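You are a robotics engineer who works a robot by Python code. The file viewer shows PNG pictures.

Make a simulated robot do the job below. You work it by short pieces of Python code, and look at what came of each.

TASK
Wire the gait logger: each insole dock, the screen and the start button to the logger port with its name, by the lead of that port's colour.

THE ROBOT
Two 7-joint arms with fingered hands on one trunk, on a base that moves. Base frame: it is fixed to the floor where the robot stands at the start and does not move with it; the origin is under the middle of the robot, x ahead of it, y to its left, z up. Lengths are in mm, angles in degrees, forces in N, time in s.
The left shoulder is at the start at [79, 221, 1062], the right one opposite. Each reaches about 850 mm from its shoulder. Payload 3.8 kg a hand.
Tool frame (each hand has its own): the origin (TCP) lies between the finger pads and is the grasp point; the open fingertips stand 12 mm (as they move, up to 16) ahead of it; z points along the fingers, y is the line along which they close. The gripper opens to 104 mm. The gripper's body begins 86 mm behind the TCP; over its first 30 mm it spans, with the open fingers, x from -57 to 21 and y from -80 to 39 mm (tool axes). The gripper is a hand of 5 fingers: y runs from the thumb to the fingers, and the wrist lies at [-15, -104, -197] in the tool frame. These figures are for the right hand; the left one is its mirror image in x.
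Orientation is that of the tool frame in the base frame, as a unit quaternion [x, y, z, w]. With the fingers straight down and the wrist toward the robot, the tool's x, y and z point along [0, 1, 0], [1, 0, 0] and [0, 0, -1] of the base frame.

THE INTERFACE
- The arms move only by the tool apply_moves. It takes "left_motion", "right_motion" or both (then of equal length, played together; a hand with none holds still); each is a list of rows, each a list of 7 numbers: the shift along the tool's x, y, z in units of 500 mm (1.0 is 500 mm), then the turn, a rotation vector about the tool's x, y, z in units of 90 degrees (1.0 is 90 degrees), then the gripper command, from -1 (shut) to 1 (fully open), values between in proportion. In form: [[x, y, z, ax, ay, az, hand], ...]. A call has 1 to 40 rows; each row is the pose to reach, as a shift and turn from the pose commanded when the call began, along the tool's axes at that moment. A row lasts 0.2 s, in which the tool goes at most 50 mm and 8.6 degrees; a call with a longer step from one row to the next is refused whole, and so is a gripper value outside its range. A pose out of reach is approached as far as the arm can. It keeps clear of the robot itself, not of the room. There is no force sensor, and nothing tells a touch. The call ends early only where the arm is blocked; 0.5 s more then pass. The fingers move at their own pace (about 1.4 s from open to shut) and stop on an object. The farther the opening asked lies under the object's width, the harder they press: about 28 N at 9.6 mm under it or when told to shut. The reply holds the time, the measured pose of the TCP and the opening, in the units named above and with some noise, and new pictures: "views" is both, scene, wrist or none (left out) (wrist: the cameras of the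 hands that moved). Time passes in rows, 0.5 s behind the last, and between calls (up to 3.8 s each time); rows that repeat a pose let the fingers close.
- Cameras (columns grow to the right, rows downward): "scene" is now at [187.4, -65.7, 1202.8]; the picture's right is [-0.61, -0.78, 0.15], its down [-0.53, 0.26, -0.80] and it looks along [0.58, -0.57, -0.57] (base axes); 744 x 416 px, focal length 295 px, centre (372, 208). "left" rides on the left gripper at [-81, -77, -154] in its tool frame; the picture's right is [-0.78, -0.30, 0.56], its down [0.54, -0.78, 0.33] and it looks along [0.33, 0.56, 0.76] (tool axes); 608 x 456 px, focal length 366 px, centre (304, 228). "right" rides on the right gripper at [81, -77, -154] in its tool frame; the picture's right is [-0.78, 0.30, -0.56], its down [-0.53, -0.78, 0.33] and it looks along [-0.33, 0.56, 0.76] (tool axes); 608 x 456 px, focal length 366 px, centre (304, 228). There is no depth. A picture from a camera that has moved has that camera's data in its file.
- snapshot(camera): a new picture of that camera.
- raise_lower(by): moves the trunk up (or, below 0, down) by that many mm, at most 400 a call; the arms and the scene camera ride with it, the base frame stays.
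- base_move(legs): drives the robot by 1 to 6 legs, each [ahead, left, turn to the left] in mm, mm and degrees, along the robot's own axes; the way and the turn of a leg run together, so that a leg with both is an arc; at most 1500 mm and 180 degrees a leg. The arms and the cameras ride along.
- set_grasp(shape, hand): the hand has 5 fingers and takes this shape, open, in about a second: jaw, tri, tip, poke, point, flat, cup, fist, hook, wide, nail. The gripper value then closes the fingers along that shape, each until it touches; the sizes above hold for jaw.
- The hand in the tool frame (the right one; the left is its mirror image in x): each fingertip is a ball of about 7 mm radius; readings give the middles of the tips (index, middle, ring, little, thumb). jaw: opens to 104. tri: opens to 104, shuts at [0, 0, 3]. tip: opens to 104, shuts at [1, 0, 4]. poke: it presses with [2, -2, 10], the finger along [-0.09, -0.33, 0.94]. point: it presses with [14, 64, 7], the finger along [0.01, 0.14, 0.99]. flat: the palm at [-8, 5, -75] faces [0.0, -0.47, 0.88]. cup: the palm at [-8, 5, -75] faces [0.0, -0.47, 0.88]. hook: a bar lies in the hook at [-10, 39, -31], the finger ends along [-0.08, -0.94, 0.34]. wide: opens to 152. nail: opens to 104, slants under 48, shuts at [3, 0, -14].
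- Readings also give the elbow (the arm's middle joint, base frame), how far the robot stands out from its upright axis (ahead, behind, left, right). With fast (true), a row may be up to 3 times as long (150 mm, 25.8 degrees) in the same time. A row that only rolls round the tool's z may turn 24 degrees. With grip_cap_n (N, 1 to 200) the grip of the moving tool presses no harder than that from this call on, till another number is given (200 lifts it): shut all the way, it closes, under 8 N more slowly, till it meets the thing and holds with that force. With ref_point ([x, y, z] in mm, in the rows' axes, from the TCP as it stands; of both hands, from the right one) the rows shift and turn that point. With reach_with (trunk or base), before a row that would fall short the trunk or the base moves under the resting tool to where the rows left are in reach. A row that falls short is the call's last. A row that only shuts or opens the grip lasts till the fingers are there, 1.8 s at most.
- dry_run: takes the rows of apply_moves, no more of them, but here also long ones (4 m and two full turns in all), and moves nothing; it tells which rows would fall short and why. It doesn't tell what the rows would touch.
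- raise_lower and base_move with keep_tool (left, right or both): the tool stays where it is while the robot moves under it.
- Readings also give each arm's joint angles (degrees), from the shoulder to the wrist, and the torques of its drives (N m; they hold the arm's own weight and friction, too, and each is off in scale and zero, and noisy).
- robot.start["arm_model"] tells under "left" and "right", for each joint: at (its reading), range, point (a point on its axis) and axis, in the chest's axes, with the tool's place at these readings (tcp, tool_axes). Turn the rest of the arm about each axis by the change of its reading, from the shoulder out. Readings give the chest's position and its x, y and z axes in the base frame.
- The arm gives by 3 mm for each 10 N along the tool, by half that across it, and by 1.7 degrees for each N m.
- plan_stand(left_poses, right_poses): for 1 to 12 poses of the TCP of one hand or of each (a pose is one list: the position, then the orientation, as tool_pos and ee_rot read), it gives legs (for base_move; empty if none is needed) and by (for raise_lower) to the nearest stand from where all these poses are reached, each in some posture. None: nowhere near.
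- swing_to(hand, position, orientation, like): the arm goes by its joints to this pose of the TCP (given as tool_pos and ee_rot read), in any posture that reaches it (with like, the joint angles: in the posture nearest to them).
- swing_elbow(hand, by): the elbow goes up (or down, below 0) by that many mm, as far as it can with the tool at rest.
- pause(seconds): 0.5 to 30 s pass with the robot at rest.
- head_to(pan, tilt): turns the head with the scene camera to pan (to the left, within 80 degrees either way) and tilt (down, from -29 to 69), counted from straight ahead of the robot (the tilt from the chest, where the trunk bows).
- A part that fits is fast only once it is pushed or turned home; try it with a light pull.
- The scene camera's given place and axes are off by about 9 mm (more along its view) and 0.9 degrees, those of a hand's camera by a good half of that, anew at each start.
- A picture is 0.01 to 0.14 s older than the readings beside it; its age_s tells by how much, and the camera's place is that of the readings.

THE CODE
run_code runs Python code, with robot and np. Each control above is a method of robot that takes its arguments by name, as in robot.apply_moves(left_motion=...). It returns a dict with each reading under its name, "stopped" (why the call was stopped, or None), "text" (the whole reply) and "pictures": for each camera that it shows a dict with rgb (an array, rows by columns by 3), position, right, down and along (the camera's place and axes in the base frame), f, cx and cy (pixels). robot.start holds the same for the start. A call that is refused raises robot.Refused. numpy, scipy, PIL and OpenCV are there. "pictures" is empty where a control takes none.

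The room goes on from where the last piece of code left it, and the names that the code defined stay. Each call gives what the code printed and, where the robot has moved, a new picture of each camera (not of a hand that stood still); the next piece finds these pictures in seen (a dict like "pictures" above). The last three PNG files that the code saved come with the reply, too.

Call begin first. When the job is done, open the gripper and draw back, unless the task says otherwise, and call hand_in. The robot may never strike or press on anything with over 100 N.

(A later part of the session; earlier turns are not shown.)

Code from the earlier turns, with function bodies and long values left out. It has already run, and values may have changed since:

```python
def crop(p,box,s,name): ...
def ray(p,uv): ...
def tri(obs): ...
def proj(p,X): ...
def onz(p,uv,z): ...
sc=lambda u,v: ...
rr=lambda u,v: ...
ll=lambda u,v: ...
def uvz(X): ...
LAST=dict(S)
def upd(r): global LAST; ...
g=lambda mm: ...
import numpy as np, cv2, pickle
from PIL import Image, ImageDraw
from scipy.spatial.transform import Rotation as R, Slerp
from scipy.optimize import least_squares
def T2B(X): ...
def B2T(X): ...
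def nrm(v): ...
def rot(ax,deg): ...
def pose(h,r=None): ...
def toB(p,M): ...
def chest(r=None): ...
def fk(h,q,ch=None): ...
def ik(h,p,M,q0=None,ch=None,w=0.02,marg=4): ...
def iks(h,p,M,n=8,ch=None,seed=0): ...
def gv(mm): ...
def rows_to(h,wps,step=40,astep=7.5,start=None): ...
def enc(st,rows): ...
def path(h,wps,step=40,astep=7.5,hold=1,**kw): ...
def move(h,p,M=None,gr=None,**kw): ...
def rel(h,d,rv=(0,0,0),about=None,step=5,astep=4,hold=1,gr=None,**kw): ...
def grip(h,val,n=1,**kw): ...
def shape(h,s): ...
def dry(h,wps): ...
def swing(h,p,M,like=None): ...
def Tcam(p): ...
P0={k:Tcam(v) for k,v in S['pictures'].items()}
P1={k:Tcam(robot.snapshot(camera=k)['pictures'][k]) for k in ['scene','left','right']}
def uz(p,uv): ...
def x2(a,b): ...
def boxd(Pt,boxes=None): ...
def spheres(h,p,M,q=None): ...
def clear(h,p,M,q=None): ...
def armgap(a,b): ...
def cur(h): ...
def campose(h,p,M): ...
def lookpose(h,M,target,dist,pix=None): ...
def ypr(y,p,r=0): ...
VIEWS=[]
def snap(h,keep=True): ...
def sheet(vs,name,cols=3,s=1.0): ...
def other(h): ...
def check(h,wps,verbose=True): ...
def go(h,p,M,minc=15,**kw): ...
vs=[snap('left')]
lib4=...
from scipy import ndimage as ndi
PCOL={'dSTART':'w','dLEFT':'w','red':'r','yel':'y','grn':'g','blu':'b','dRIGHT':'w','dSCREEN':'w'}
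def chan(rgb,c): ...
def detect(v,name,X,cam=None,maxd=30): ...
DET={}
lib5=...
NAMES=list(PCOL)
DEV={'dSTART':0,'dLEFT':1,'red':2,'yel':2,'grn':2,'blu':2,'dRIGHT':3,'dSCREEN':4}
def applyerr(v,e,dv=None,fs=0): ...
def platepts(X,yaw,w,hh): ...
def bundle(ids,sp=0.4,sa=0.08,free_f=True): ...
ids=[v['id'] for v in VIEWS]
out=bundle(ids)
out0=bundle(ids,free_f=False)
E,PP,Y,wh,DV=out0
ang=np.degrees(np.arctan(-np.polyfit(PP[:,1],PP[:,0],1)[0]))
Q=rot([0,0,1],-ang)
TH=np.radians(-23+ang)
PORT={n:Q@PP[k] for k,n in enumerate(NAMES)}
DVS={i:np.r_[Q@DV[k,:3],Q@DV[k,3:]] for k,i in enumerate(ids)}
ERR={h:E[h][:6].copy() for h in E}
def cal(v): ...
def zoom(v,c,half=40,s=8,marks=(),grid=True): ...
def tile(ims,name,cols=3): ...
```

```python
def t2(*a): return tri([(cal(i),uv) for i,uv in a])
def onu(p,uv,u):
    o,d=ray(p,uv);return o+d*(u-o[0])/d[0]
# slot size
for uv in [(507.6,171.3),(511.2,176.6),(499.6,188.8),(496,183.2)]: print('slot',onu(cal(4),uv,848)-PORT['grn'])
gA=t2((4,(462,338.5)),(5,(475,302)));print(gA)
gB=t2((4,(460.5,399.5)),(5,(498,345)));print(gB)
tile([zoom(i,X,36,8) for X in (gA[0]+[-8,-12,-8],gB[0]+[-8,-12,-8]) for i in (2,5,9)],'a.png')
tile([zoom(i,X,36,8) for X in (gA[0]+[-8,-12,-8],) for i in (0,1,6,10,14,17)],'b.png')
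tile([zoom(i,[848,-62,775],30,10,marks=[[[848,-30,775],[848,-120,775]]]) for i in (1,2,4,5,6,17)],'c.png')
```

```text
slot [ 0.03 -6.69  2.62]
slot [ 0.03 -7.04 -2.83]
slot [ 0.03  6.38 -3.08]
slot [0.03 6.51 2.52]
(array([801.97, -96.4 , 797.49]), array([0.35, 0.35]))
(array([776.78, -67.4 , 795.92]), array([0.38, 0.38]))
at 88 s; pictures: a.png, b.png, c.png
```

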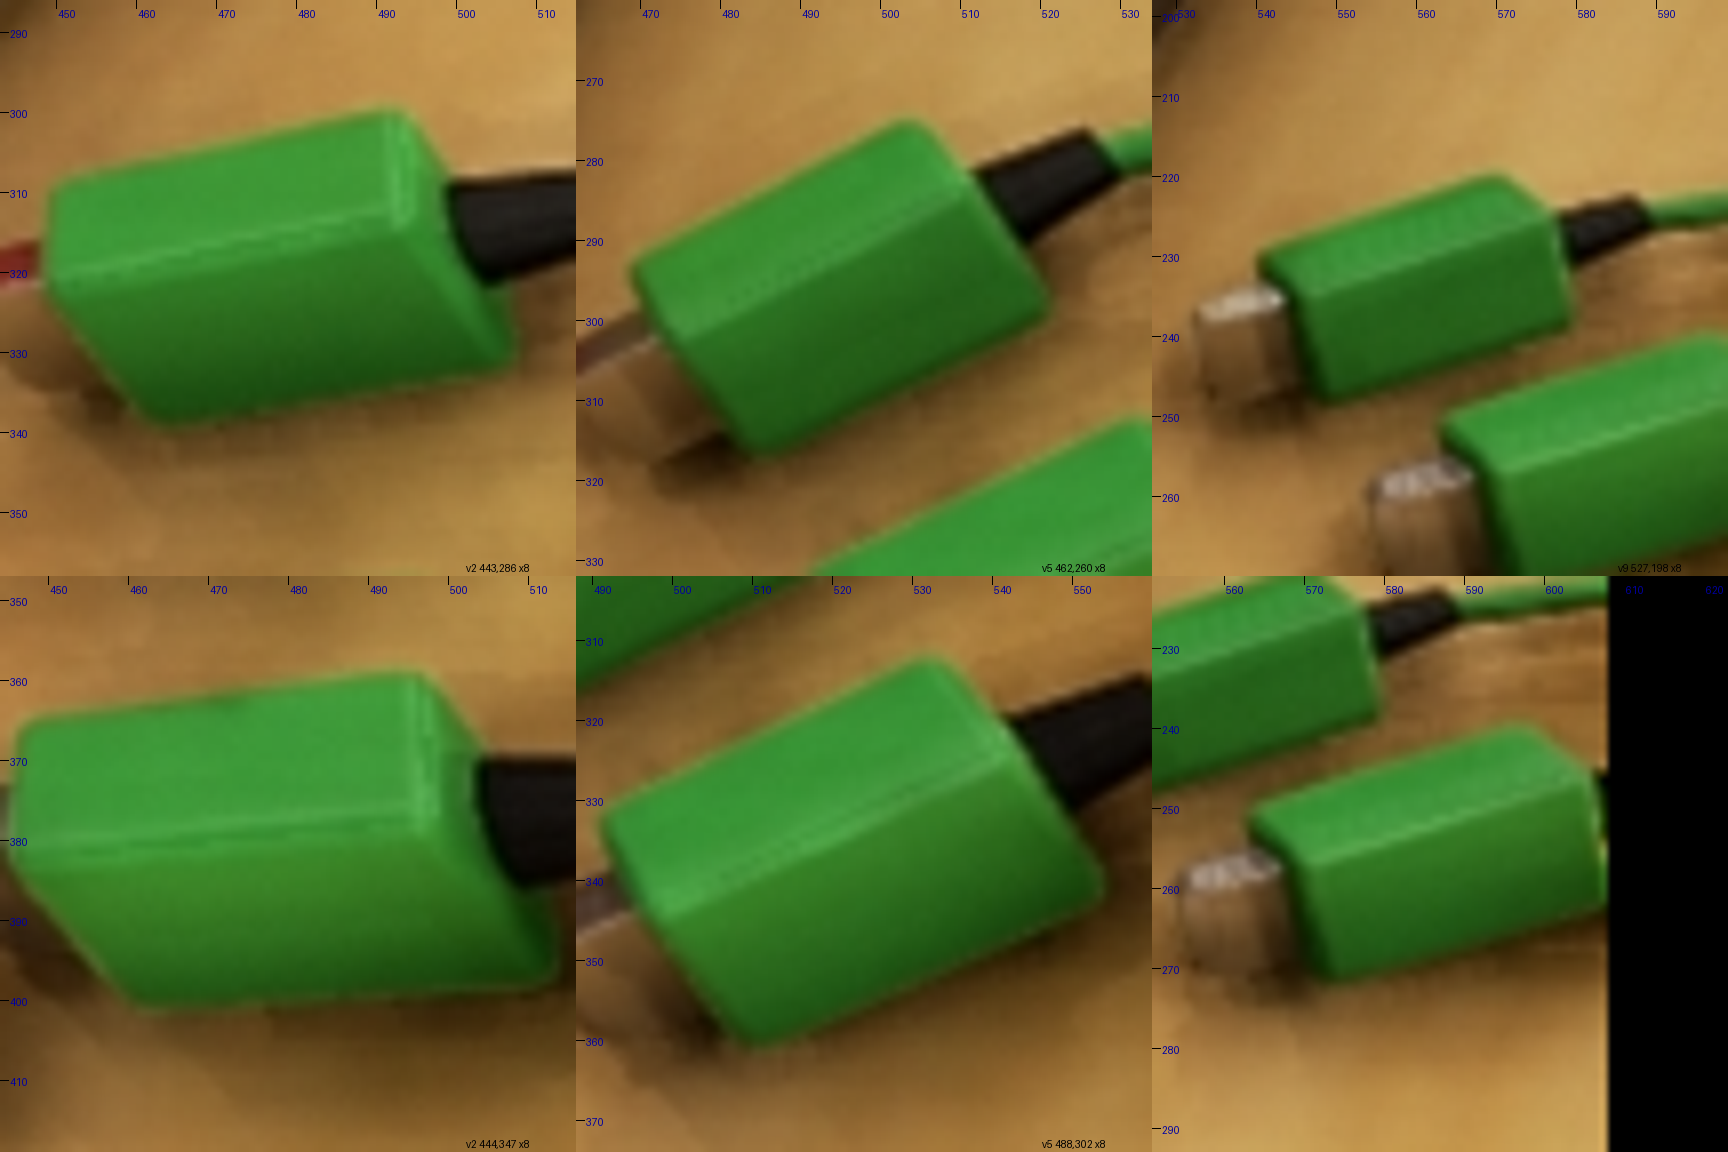

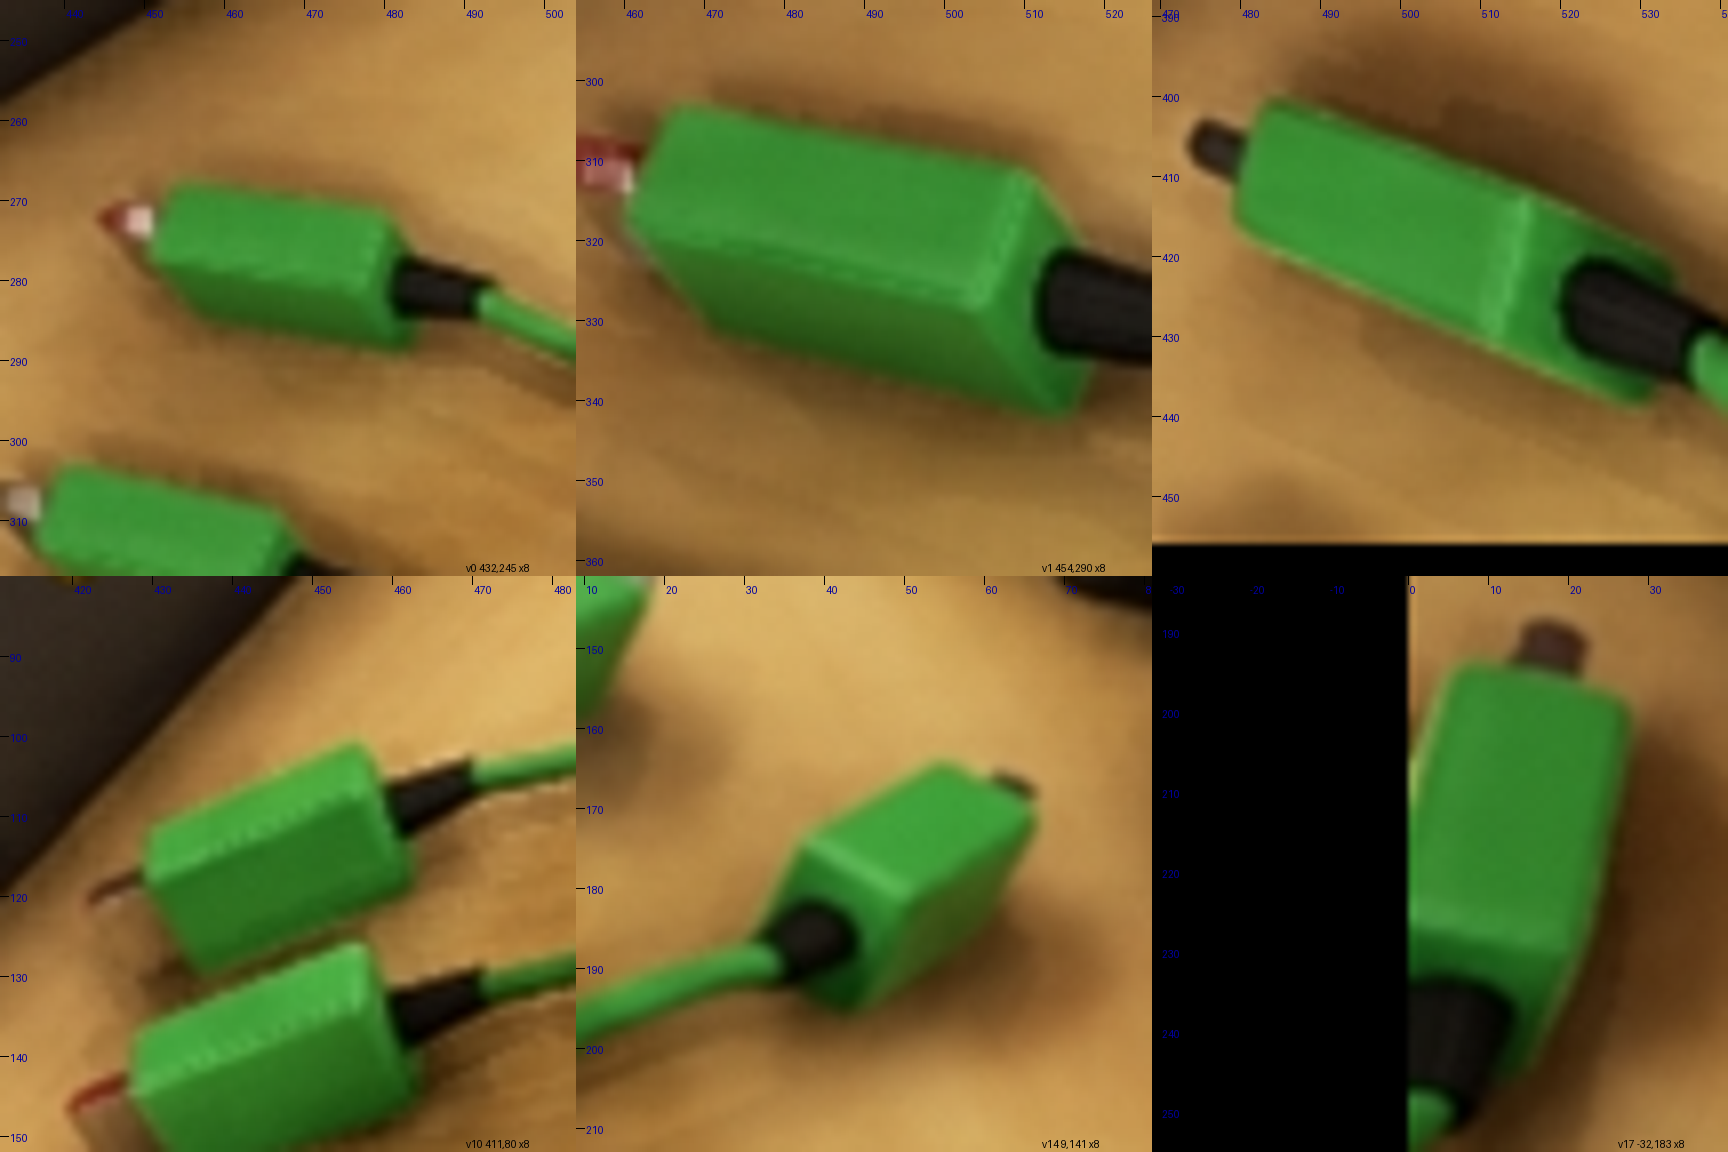

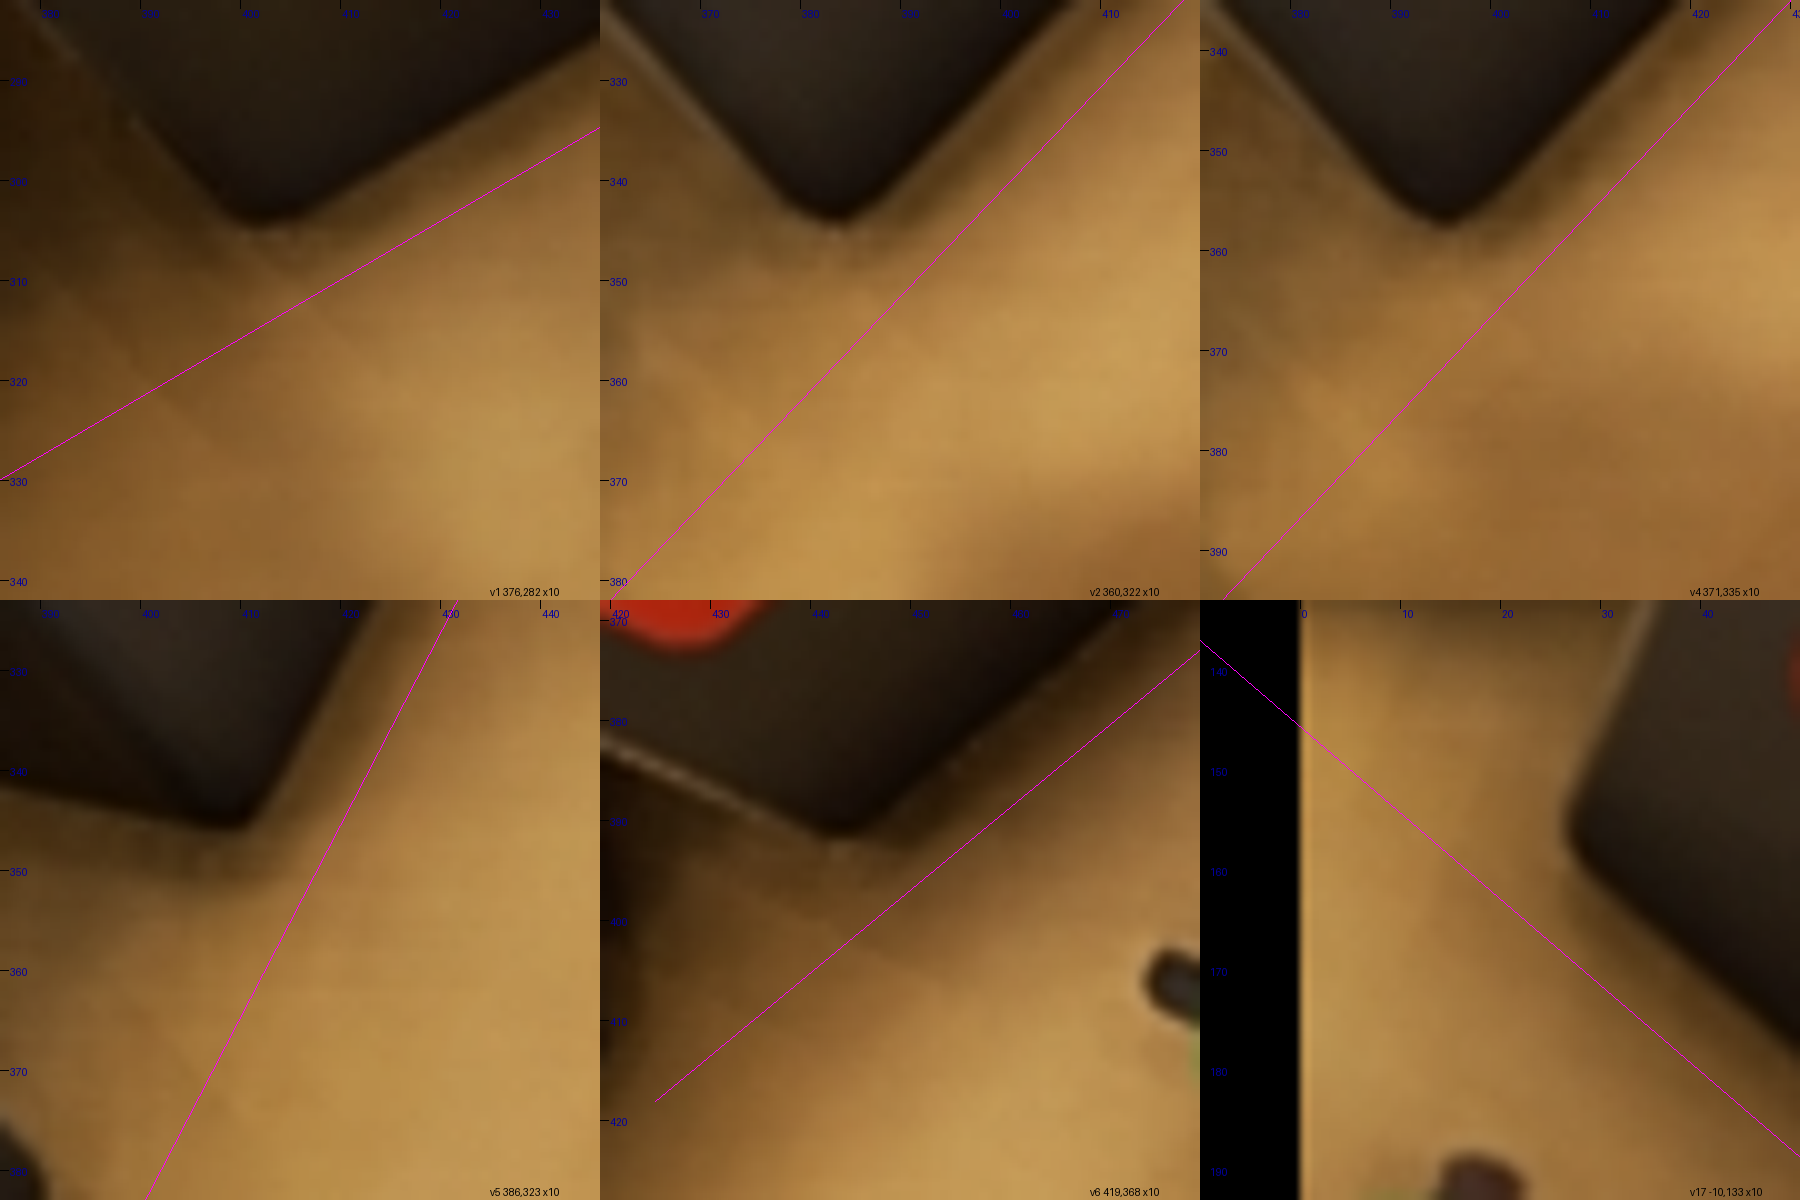

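```python
lib6=r'''
from scipy.spatial import ConvexHull
# plug frame: origin at the centre of the body's front face, x toward the tip, y = wide way (green)
DIM={'r':dict(L=30,a=6,b=6,pin=15,pa=1.75,pb=1.75),'b':dict(L=30,a=6,b=6,pin=15,pa=1.75,pb=1.75),'y':dict(L=30,a=6,b=6,pin=10,pa=2.75,pb=2.75),'g':dict(L=28,a=9,b=5,pin=9,pa=6,pb=2.25)}
def pmat(yaw,pit,rol=0): return rot([0,0,1],yaw)@rot([0,1,0],-pit)@rot([1,0,0],rol)
def pang(M):
    a=R.from_matrix(M).as_euler('ZYX',degrees=True); return np.array([a[0],-a[1],a[2]])
_t=np.linspace(0,2*np.pi,40,endpoint=False)
def bodypts(c,D=None,part='body'):
    D=D or DIM[c]; L,a,b=(D['L'],D['a'],D['b']) if part=='body' else (D['pin'],D['pa'],D['pb']); x0,x1=(-L,0) if part=='body' else (0,L)
    if c!='g': return np.array([[x,a*np.cos(t),a*np.sin(t)] for x in(x0,x1) for t in _t])
    r=1.2 if part=='body' else .3; dirs=np.array([[i,j,k] for i in(0,1) for j in(0,1) for k in(0,1) if i+j+k],float); dirs/=np.linalg.norm(dirs,axis=1)[:,None]
    return np.array([np.array([(x0+x1)/2,0,0])+np.array(s)*(np.array([L/2-r,a-r,b-r])+r*d) for s in [(i,j,k) for i in(-1,1) for j in(-1,1) for k in(-1,1)] for d in dirs])
def outline(cam,c,o,M,D=None,part='body'):
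    B=bodypts(c,D,part); uv=proj(cam,B@M.T+o); hv=ConvexHull(uv).vertices; return B[hv],uv[hv]
def score(rgb,c):
    f=rgb.astype(float)+1; r_,g_,b_=f[...,0],f[...,1],f[...,2]
    return {'r':(r_-g_)/(r_+g_+20),'g':(g_-r_)/(r_+g_+20),'b':(b_-r_)/(r_+b_+20),'y':(g_-b_)/(g_+b_+20)}[c]
CTHR={'r':.36,'g':.12,'b':.12,'y':.48}
def edges(cam,c,o,M,D,rng,keep=None):
    B,uv=outline(cam,c,o,M,D); n=len(B); cen=uv.mean(0); img=cam['rgb'].astype(float); out=[]; H,W=img.shape[:2]
    seg=np.linalg.norm(np.roll(uv,-1,0)-uv,axis=1); cum=np.r_[0,np.cumsum(seg)]
    for s in np.arange(0,cum[-1],1.5):
        k=np.searchsorted(cum,s,'right')-1; t=(s-cum[k])/seg[k]; k2=(k+1)%n
        X=B[k]+(B[k2]-B[k])*t; q=proj(cam,X@M.T+o); tt=nrm(uv[k2]-uv[k]); nn=np.array([-tt[1],tt[0]]); nn*=np.sign(nn@(q-cen))
        if not(rng+3<q[0]<W-rng-3 and rng+3<q[1]<H-rng-3): continue
        if keep is not None and not keep(cam,X,q): continue
        ds=np.arange(-rng-2.5,rng+2.51,.25); pp=q+ds[:,None]*nn
        col=np.stack([ndi.map_coordinates(img[...,j],[pp[:,1]-.5,pp[:,0]-.5],order=1,mode='nearest') for j in range(3)],-1); sc=score(col,c)
        ins=sc>CTHR[c]; j=np.nonzero(ins[:-1]&~ins[1:])[0]; j=j[(j>=10)&(j<len(ds)-10)]
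        if not len(j): continue
        j=j[np.argmin(np.abs(ds[j]))]; ci,co=col[j-8],col[j+9]
        if not ins[j-8] or ins[j+9] or np.linalg.norm(ci-co)<30: continue
        al=(col[j-8:j+10]-co)@(ci-co)/((ci-co)@(ci-co)); e=ds[j-8]+.25*(np.clip(al,0,1).sum()-.5)
        out.append((X,nn,q+nn*e,co))
    return out
def fitplug(cams,c,o,ang,free=(),fix=None,tips=(),keep=None,rngs=(7,4,2.5,2),prior=None,verbose=True,dark=45):
    D=dict(DIM[c]); x=np.r_[o,ang,[D[k] for k in free]].astype(float); x0=x.copy()
    w=np.r_[prior if prior is not None else [20,20,20,30,30,30],[5]*len(free)].astype(float)
    if c!='g': w[5]=1e-3
    for rng in rngs:
        for i,k in enumerate(free): D[k]=x[6+i]
        if c!='g': D['b']=D['a']
        ED=[[e for e in edges(cam,c,x[:3],pmat(*x[3:6]),D,rng,keep) if e[3].max()>dark] for cam in cams]; D0=dict(D)
        def f(x):
            M=pmat(*x[3:6]); Dn=dict(D0)
            for i,k in enumerate(free): Dn[k]=x[6+i]
            if c!='g': Dn['b']=Dn['a']
            sc=np.array([Dn['L']/D0['L'],Dn['a']/D0['a'],Dn['b']/D0['b']]); res=[(x-x0)/w]
            for cam,ed in zip(cams,ED):
                if ed: res.append(((proj(cam,(np.array([e[0] for e in ed])*sc)@M.T+x[:3])-np.array([e[2] for e in ed]))*np.array([e[1] for e in ed])).sum(1)/.5)
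            for cam,uv in tips: res.append((proj(cam,x[:3]+M[:,0]*Dn['pin'])-uv)/.15)
            return np.concatenate(res)
        s=least_squares(f,x,loss='cauchy',f_scale=max(1,rng/2.5)); x=s.x
    for i,k in enumerate(free): D[k]=x[6+i]
    if c!='g': D['b']=D['a']
    sd=np.sqrt(np.diag(np.linalg.inv(s.jac.T@s.jac)))
    if verbose: print('fit',c,'o',x[:3],'ang',x[3:6],{k:round(D[k],2) for k in free},'n',[len(e) for e in ED],'med',round(float(np.median(np.abs(s.fun[len(x):])))*.5,2),'sd',sd)
    return dict(c=c,o=x[:3],ang=x[3:6],M=pmat(*x[3:6]),D=D,ED=ED,cams=cams,tip=x[:3]+pmat(*x[3:6])[:,0]*D['pin'])
def showfit(F,half=50,s=6,cams=None,extra=()):
    ims=[]
    for k,cam in enumerate(cams or F['cams']):
        mk=[]
        for part in('body','pin'):
            uv=outline(cam,F['c'],F['o'],F['M'],F['D'],part)[1]; mk.append(np.vstack([uv,uv[:1]]))
        ims.append(zoom(cam,F['o']-F['M'][:,0]*6,half,s,mk+list(extra)))
    return ims
'''
open('lib6.py','w').write(lib6); exec(lib6)
print([onu(cal(i),uv,848.3)[2] for i,uv in [(1,(420,294.5)),(2,(400,329)),(5,(420,331))]])
FA=fitplug([cal(i) for i in(0,1,2,4,5,6,9,10,14)],'g',[806,-99,788],[55,0,90],free=('L','a','b'))
FB=fitplug([cal(i) for i in(0,1,2,4,5,9,10)],'g',[780,-70,788],[55,0,90],free=('L','a','b'))
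tile(showfit(FA,cams=[cal(i) for i in(1,5,9)])+showfit(FB,cams=[cal(i) for i in(1,5,10)]),'a.png')
```

```text
[np.float64(783.2270689326626), np.float64(782.0875058135479), np.float64(781.5848147491481)]
fit g o [ 807.39 -100.34  788.07] ang [42.52  0.28 91.31] {'L': np.float64(27.15), 'a': np.float64(8.61), 'b': np.float64(5.56)} n [59, 97, 99, 99, 84, 90, 61, 60, 56] med 0.14 sd [0.06 0.05 0.08 0.2  0.28 0.33 0.07 0.04 0.04]
fit g o [780.54 -70.85 787.95] ang [42.13 -0.09 89.93] {'L': np.float64(27.25), 'a': np.float64(8.81), 'b': np.float64(5.58)} n [57, 96, 108, 107, 93, 56, 63] med 0.21 sd [0.08 0.06 0.12 0.28 0.39 0.58 0.08 0.07 0.07]
at 88 s; pictures: a.png
```

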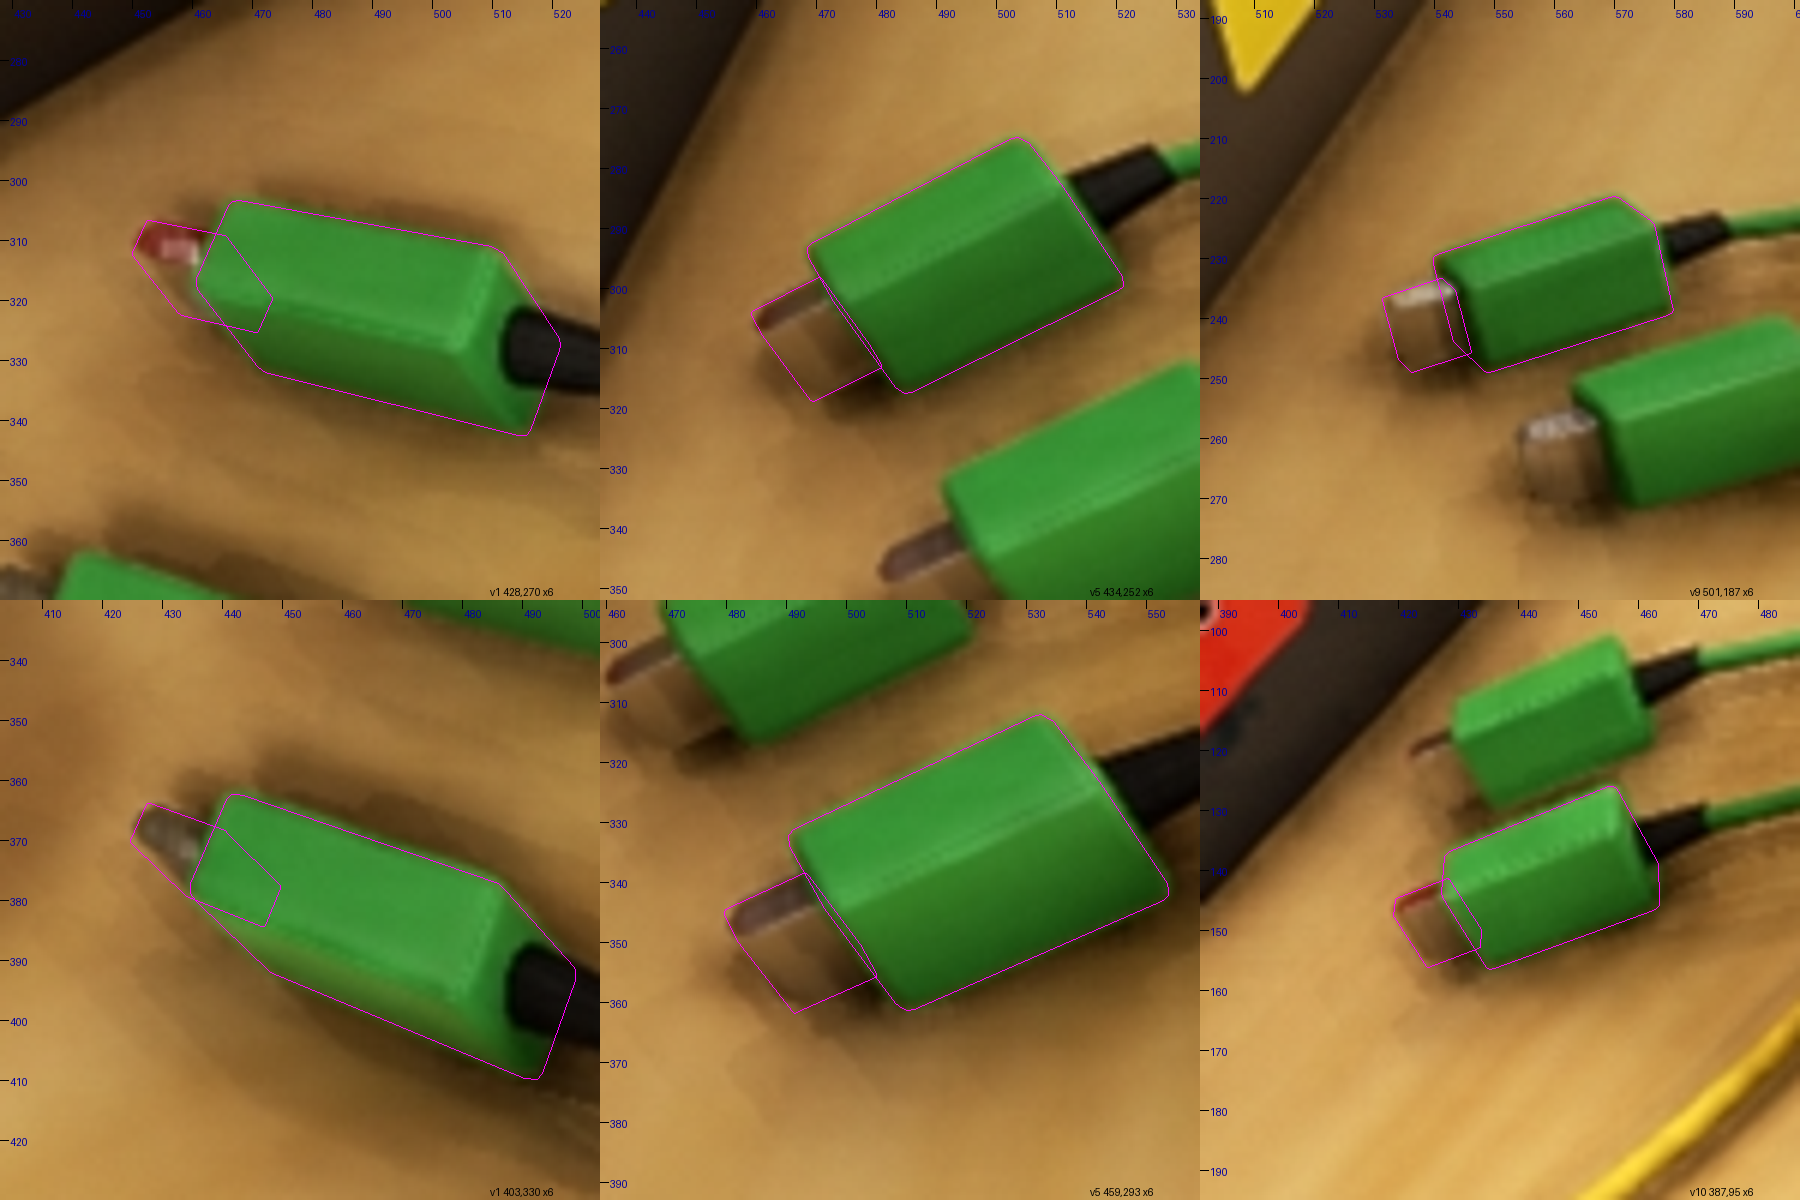

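```python
DIM['g'].update(L=27.2,a=8.7,b=5.57)
ZT=779.3
def guess(i,front,rear,z=785):
    a=onz(cal(i),front,z);b=onz(cal(i),rear,z);d=a-b;return a,[np.degrees(np.arctan2(d[1],d[0])),0,0]
FY1=fitplug([cal(i) for i in(0,10,15,16)],'y',*guess(10,(400,244.5),(423,220)),free=('L','a'))
FY2=fitplug([cal(i) for i in(10,15,16)],'y',*guess(10,(434,265),(460,238)),free=('L','a'))
FB1=fitplug([cal(i) for i in(0,10)],'b',*guess(10,(561,172),(595,143)),free=('L','a'))
pr=[20,20,.3,30,.5,1]
FR1=fitplug([cal(19)],'r',*guess(19,(70,245),(112,220)),free=('L','a'),prior=pr)
FR2=fitplug([cal(19)],'r',*guess(19,(119,295),(156,267)),free=('L','a'),prior=pr)
tile(showfit(FY1,cams=[cal(10)])+showfit(FY2,cams=[cal(10)])+showfit(FB1)+showfit(FR1)+showfit(FR2),'a.png')
```

```text
fit y o [725.04  23.86 786.05] ang [91.86  1.39  0.  ] {'L': np.float64(26.06), 'a': np.float64(5.72)} n [51, 54, 45, 45] med 0.16 sd [0.35 0.23 0.44 1.31 1.64 0.   0.28 0.04]
fit y o [686.85  22.82 783.89] ang [90.72 -0.05  0.  ] {'L': np.float64(26.53), 'a': np.float64(5.75)} n [62, 51, 48] med 0.1 sd [0.58 0.26 0.76 2.   2.64 0.   0.29 0.04]
fit b o [660.34 -76.96 785.57] ang [82.81 -0.1   0.  ] {'L': np.float64(27.32), 'a': np.float64(5.83)} n [73, 55] med 0.07 sd [0.14 0.12 0.28 0.53 1.03 0.   0.21 0.03]
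fit r o [ 577.77 -422.18  785.  ] ang [146.88   0.06  -0.  ] {'L': np.float64(27.31), 'a': np.float64(5.81)} n [85] med 0.04 sd [0.16 0.08 0.3  0.3  0.51 0.   0.24 0.04]
fit r o [ 556.05 -455.6   785.  ] ang [146.92   0.08  -0.  ] {'L': np.float64(27.3), 'a': np.float64(5.82)} n [81] med 0.05 sd [0.14 0.09 0.3  0.29 0.52 0.   0.22 0.04]
at 88 s; pictures: a.png
```

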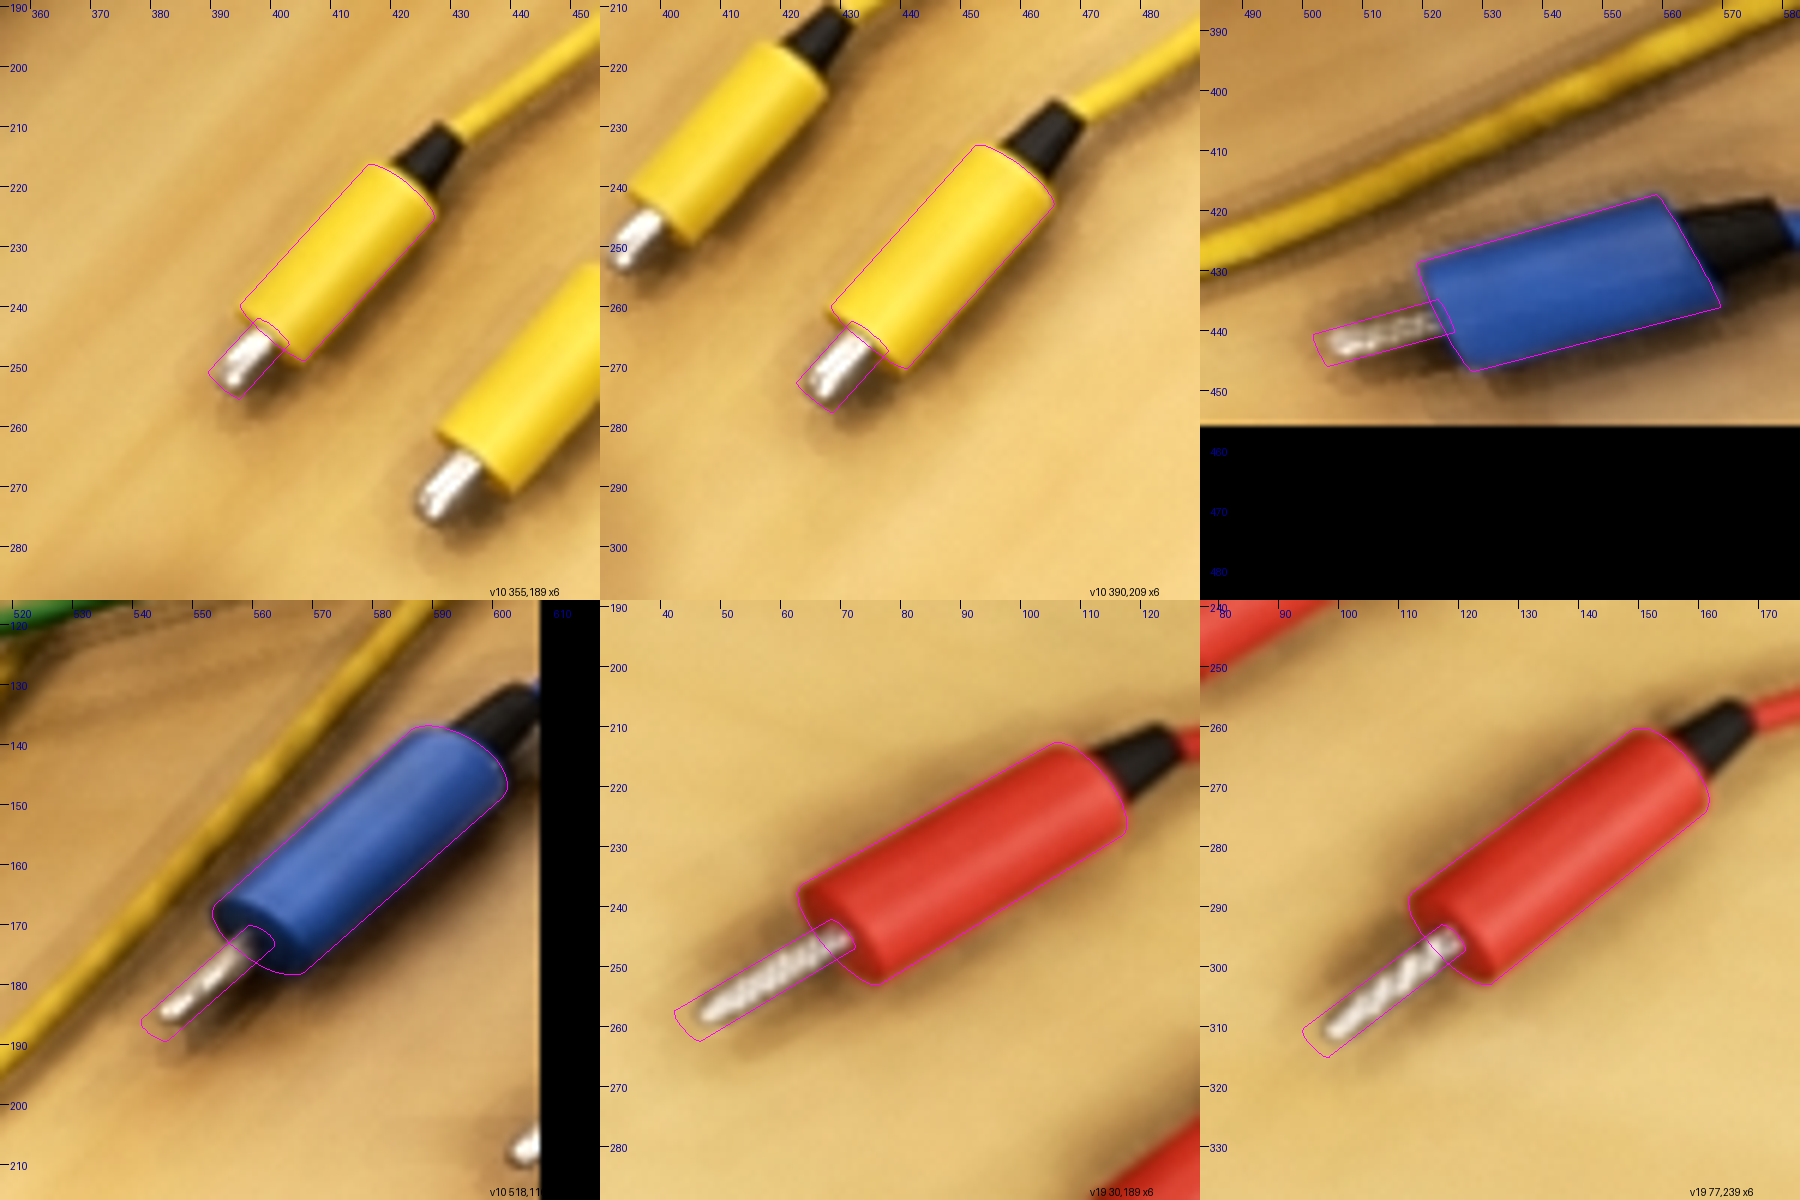

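```python
for c in 'rb': DIM[c].update(L=27.3,a=5.82,b=5.82,pin=14)
DIM['y'].update(L=26.8,a=5.75,b=5.75,pin=9.5)
SC=[]
for pan,tilt in [(75,30),(-75,30),(0,62),(0,25)]:
    r=upd(robot.head_to(pan=pan,tilt=tilt)); SC.append(Tcam(r['pictures']['scene']))
Image.fromarray(np.vstack([np.hstack([SC[0]['rgb'],SC[1]['rgb']]),np.hstack([SC[2]['rgb'],SC[3]['rgb']])])).save('a.png')
print(LAST['stands out'])
```

```text
[508.0, 389.0, 578.0, 569.0]
at 96 s; pictures: scene, a.png
```

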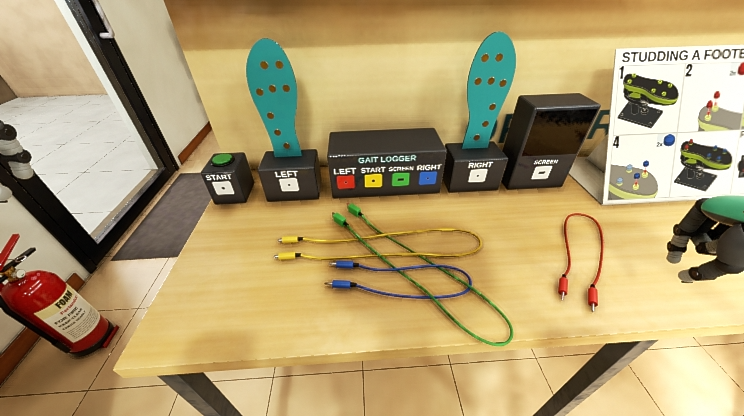

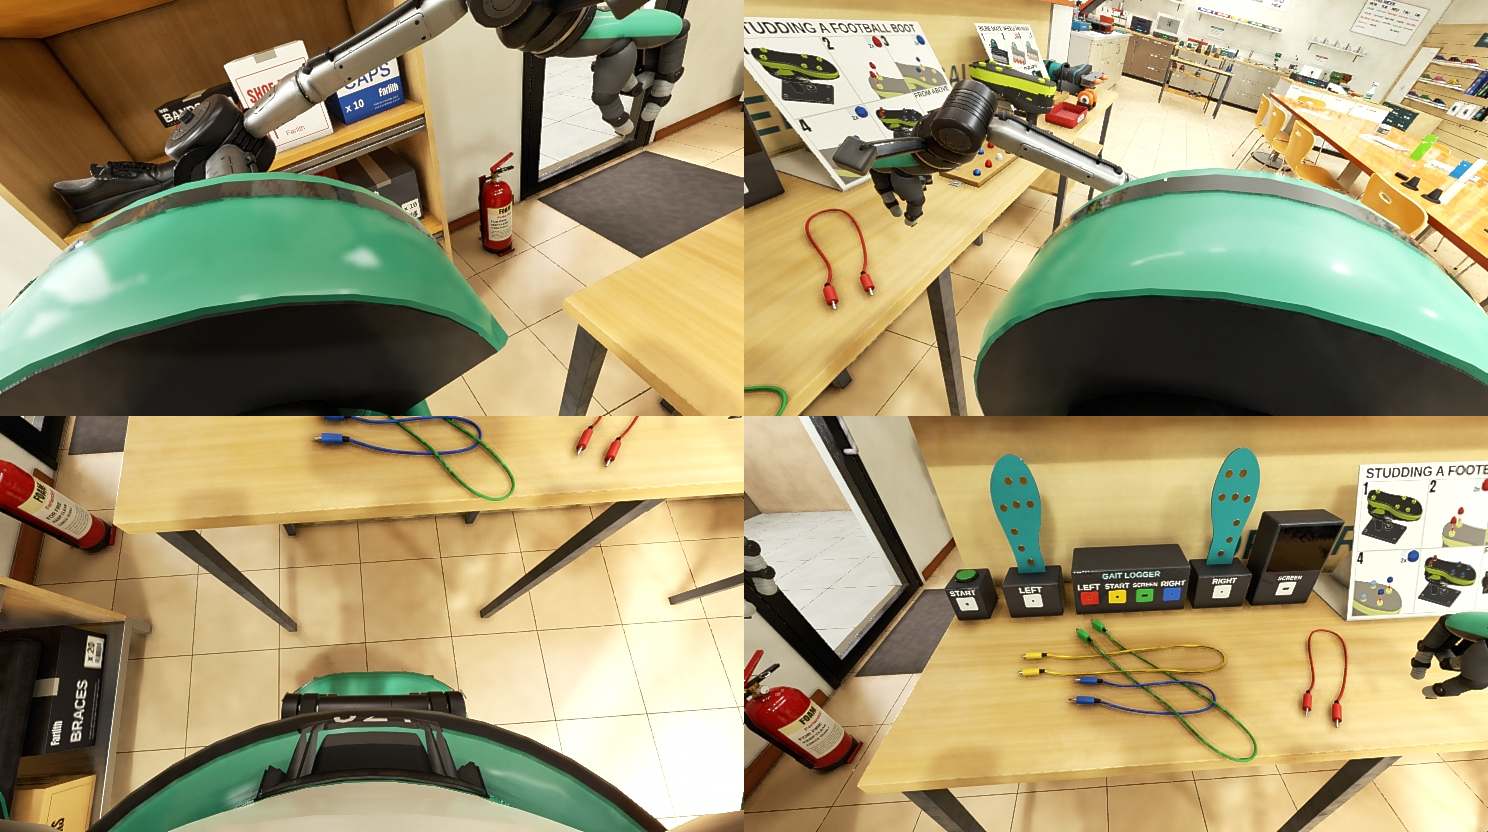

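```python
print('post',onz(SC[2],(147,216),0),onz(SC[0],(451,262),0))
print('ext',onz(SC[0],(498,252),0),onz(SC[2],(100,133),0))
print('table corner',onz(SC[2],(113,108),ZT),onz(SC[0],(565,299),ZT),onz(SC[3],(114,369),ZT),'legs',onz(SC[2],(293,214),0),onz(SC[2],(484,200),0))
print('base front',onz(SC[2],(370,257),250),'knee',onz(SC[2],(370,278),450))
print('elbows',B2T(LAST['left_elbow']),B2T(LAST['right_elbow']))
# calibrate the scene camera on the ports
def resect(v,names=None,init=None,prior=(10,1.2)):
    e=np.zeros(6) if init is None else init.copy()
    for it in range(2):
        c=applyerr(v,e); ob=[(n,detect(v,n,PORT[n],c)) for n in (names or NAMES)]; ob=[(n,d) for n,d in ob if d is not None and d['rms']<.25]
        f=lambda x:np.concatenate([(proj(applyerr(v,x),PORT[n])-d['cen'])/.15 for n,d in ob]+[x/np.repeat(prior,3)])
        e=least_squares(f,e).x
    return e,len(ob),np.abs(f(e)[:-6]).max()*.15 if ob else 0
e,n,m=resect(SC[3]);print(e,n,m); ERR['scene']=e
def ortho(cam,z=782,u=(470,870),v=(-620,240),s=2):
    U,V=np.meshgrid(np.arange(u[1],u[0],-1/s),np.arange(v[1],v[0],-1/s),indexing='ij'); uv=proj(cam,np.stack([U,V,U*0+z],-1)).astype(np.float32)-.5
    im=Image.fromarray(cv2.remap(cam['rgb'],uv[...,0],uv[...,1],cv2.INTER_CUBIC)); d=ImageDraw.Draw(im)
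    for a in range(u[0]//50*50+50,u[1],50):
        d.text((2,(u[1]-a)*s),str(a),fill=(0,0,200))
        for b in range(v[0]//50*50+50,v[1],50): x,y=(v[1]-b)*s,(u[1]-a)*s; d.line([(x-3,y),(x+3,y)],fill=(0,0,0)); d.line([(x,y-3),(x,y+3)],fill=(0,0,0))
    for b in range(v[0]//50*50+50,v[1],50): d.text(((v[1]-b)*s,im.height-12),str(b),fill=(0,0,200))
    return np.array(im)
Image.fromarray(ortho(applyerr(SC[3],e))).save('a.png')
```

```text
post [568.18 762.48   0.  ] [ 762.5  1043.62    0.  ]
ext [1006.46  975.14    0.  ] [ 944.35 1006.8     0.  ]
table corner [523.42 232.07 779.3 ] [529.93 201.54 779.3 ] [504.74 215.7  779.3 ] legs [542.95 184.08   0.  ] [ 556.48 -582.12    0.  ]
base front [ 337.65 -112.64  250.  ] knee [ 274.99 -110.51  450.  ]
elbows [ 162.43  396.88 1096.9 ] [ 126.84 -603.26  958.5 ]
[ 2.68  0.97 23.38 -0.52 -0.21  0.83] 8 0.3887393335291449
at 96 s; pictures: a.png
```

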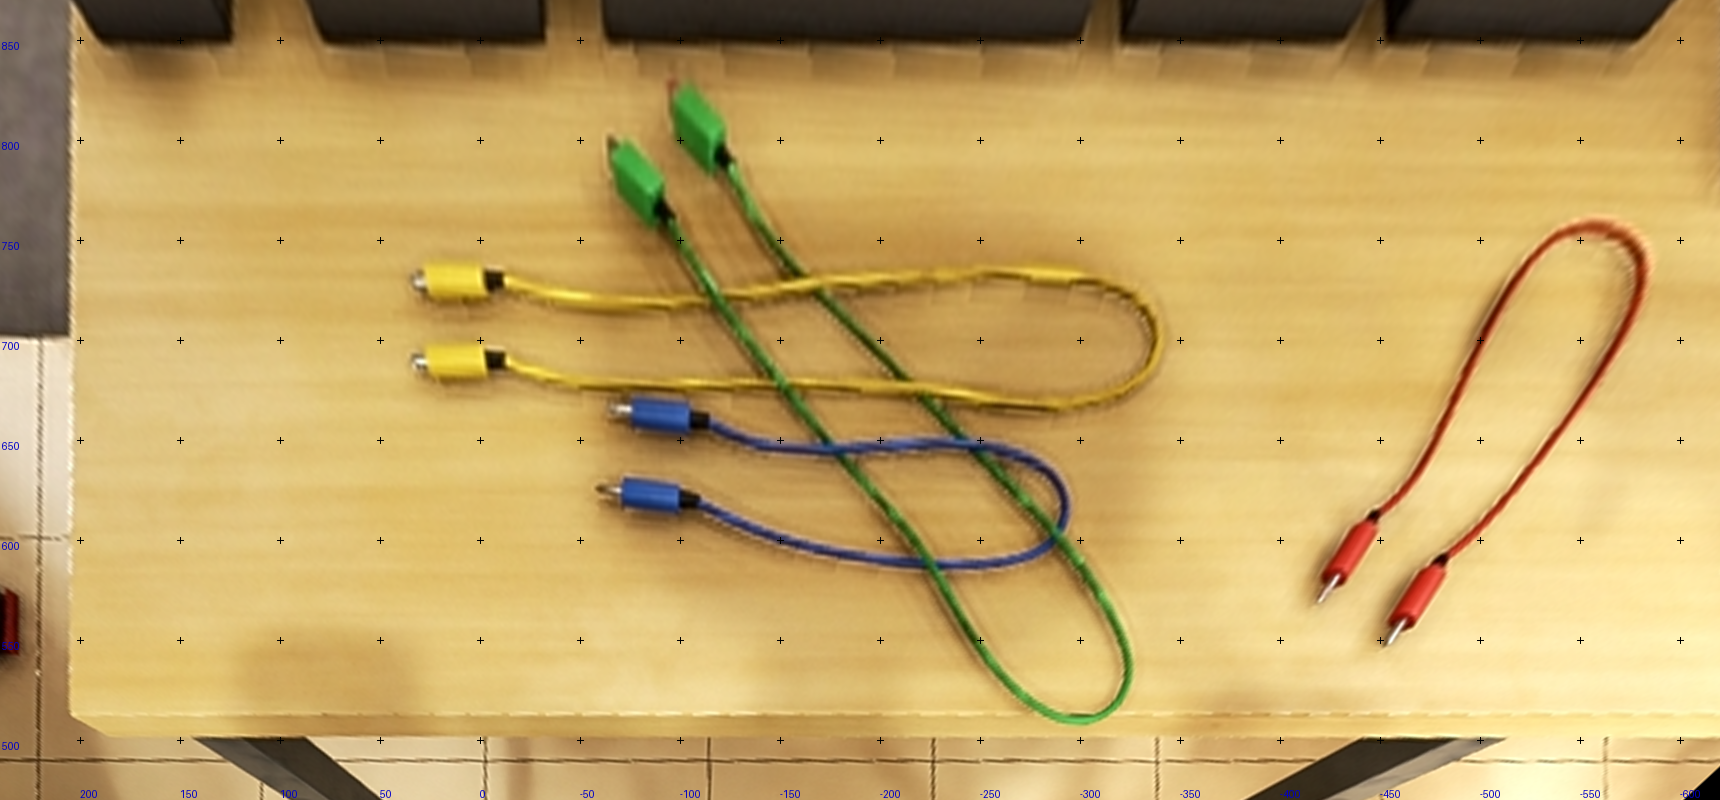

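```python
BOX=[([510,-1600,745],[980,208,ZT]),
     ([848,126,ZT],[920,192,885]),([848,-32,ZT],[925,80,868]),([875,-35,ZT],[915,85,1110]),
     ([848,-303,ZT],[950,-60,893]),([848,-432,ZT],[925,-320,868]),([875,-435,ZT],[915,-315,1110]),
     ([848,-580,ZT],[925,-452,995]),([770,-950,ZT],[950,-600,1080]),([590,-1000,ZT],[740,-730,810]),
     ([940,-1600,0],[1400,240,1200]),([790,-1600,1160],[1400,290,1240]),([-600,730,0],[600,1200,2200])]
def gmat(a,rho=0,h='right'):
    s,c=np.sin(np.radians(a)),np.cos(np.radians(a))
    G=np.array([[c,0,s],[0,-1,0],[s,0,-c]]).T if h=='right' else np.array([[-c,0,-s],[0,1,0],[s,0,-c]]).T
    return rot([1,0,0],rho)@G
TIPC=np.array([0,0,3.5])
def gpose(o,yaw,a,rho=0,back=15,h='right',pit=0):
    Pm=pmat(yaw,pit); M=Pm@gmat(a,rho,h); return np.array(o,float)-Pm[:,0]*back-M@TIPC,M
def basepose():
    x,y,hd=LAST['robot x, y, heading']; return np.r_[B2T([x,y,0])[:2],hd-np.degrees(TH)]
def chest_at(u,v,hd,dz=0):
    b=basepose(); cp,C=chest(); Q=rot([0,0,1],hd-b[2]); return np.array([u,v,dz])+Q@(cp-np.r_[b[:2],0]),Q@C
print(basepose())
for b in [(170,80,0),(190,120,0),(170,50,15)]:
    ch=chest_at(*b); print(b)
    for nm,(p,M) in [('pick',gpose(FY2['o'],91,30)),('ins0',gpose(PORT['dSTART'],0,30,0)),('ins25',gpose(PORT['dSTART'],0,30,25)),('ins45',gpose(PORT['dSTART'],0,30,45))]:
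        q,e=ik('right',p,M,[40,40,-20,90,60,-60,30],ch); print('  ',nm,np.round(q),round(e,1),clear('right',p,M),fk('right',q,ch)[2][3])
```

```text
[ 106.55 -108.09   -3.44]
(170, 80, 0)
   pick [ 45.  51. -44. 122.  42. -58.  66.] 0.0 (11.2, 0) [ 370.72 -352.28  898.83]
   ins0 [  96.  -19.  -90.   39.   40. -103.  155.] 15.6 (13.6, 0) [ 513.24  -15.75 1020.92]
   ins25 [ 89.  -5. -73.  58.  39. -97. 162.] 0.0 (13.6, 0) [530.21 -84.6  992.69]
   ins45 [ 72.   0. -50.  72.  28. -92. 158.] 0.0 (13.6, 0) [ 507.12 -117.77  920.78]
(190, 120, 0)
   pick [ 34.  57. -34. 126.  47. -55.  61.] 0.0 (11.2, 0) [ 351.55 -335.88  907.36]
   ins0 [  74.  -19.  -50.   50.  -13. -111.  137.] 8.6 (13.6, 0) [510.69  17.72 940.1 ]
   ins25 [  81.    3.  -65.   73.   31. -104.  160.] 0.0 (13.6, 0) [543.58 -87.47 955.1 ]
   ins45 [ 64.   5. -44.  84.  24. -98. 155.] 0.0 (13.6, 0) [ 508.28 -103.57  889.34]
(170, 50, 15)
   pick [ 20.  68. -23. 133.  38. -54.  80.] 0.0 (11.2, 0) [ 411.84 -387.48  943.17]
   ins0 [  68.  -19.  -26.   51.  -38. -111.  132.] 6.9 (13.6, 0) [503.97  23.99 923.09]
   ins25 [  61.   -7.  -27.   75.  -12. -111.  141.] 0.0 (13.6, 0) [511.93 -33.49 883.59]
   ins45 [  56.    3.  -26.   87.    8. -103.  150.] 0.0 (13.6, 0) [510.63 -86.01 859.57]
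at 96 s; pictures: none, as the robot has not moved
```

```python
grip('right',gv(12))
p,M=gpose([560,-60,960],90,35)
go('right',p,M); print(LAST['right_joint angles'],LAST['right_fingertips'])
Ml=ypr(-50,40); pl=lookpose('left',Ml,p+[0,-30,20],300)
print(pl)
go('left',pl,Ml); print(LAST['left_joint angles'])
vs=snap('scene'); vl=snap('left')
p,M=pose('right')
def hl(p,M,a):
    out=[]
    for y in(-20,0,30): out.append(np.array([[-90*np.cos(np.radians(a)),y,10-90*np.sin(np.radians(a))],[0,y,10]])@M.T+p)
    return out
tile([zoom(cal(vs),p+[0,-40,30],100,4,[p]+hl(p,M,35)),zoom(cal(vl),p+[0,-40,30],100,4,[p])],'a.png',2)
```

```text
check right clear (106.6, 1) gap 199.0 ikerr 0.0 [-41, 140, 68, 130, 66, -44, 116]
[-36.6, 141.4, 63.0, 130.6, 64.9, -40.8, 118.8] [[0.6, 12.7, 3.8], [-9.4, -3.0, -46.4], [-24.7, -7.4, -56.0], [-36.4, -9.0, -61.8], [-0.1, -13.7, 3.0]]
[ 540.8    27.49 1037.66]
check left clear (191.4, 6) gap 103.2 ikerr 8.7 [68, 109, -44, 143, 144, -15, -39]
Traceback (most recent call last):
  File "code25", line 7, in <module>
    go('left',pl,Ml); print(LAST['left_joint angles'])
    ~~^^^^^^^^^^^^^^
  File "code15", line 4, in go
    if c<minc or gp<10 or e>3: raise RuntimeError('too close / ik')
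                               ^^^^^^^^^^^^^^^^^^^^^^^^^^^^^^^^^^^^
RuntimeError: too close / ik
at 100 s; pictures: scene, right
```

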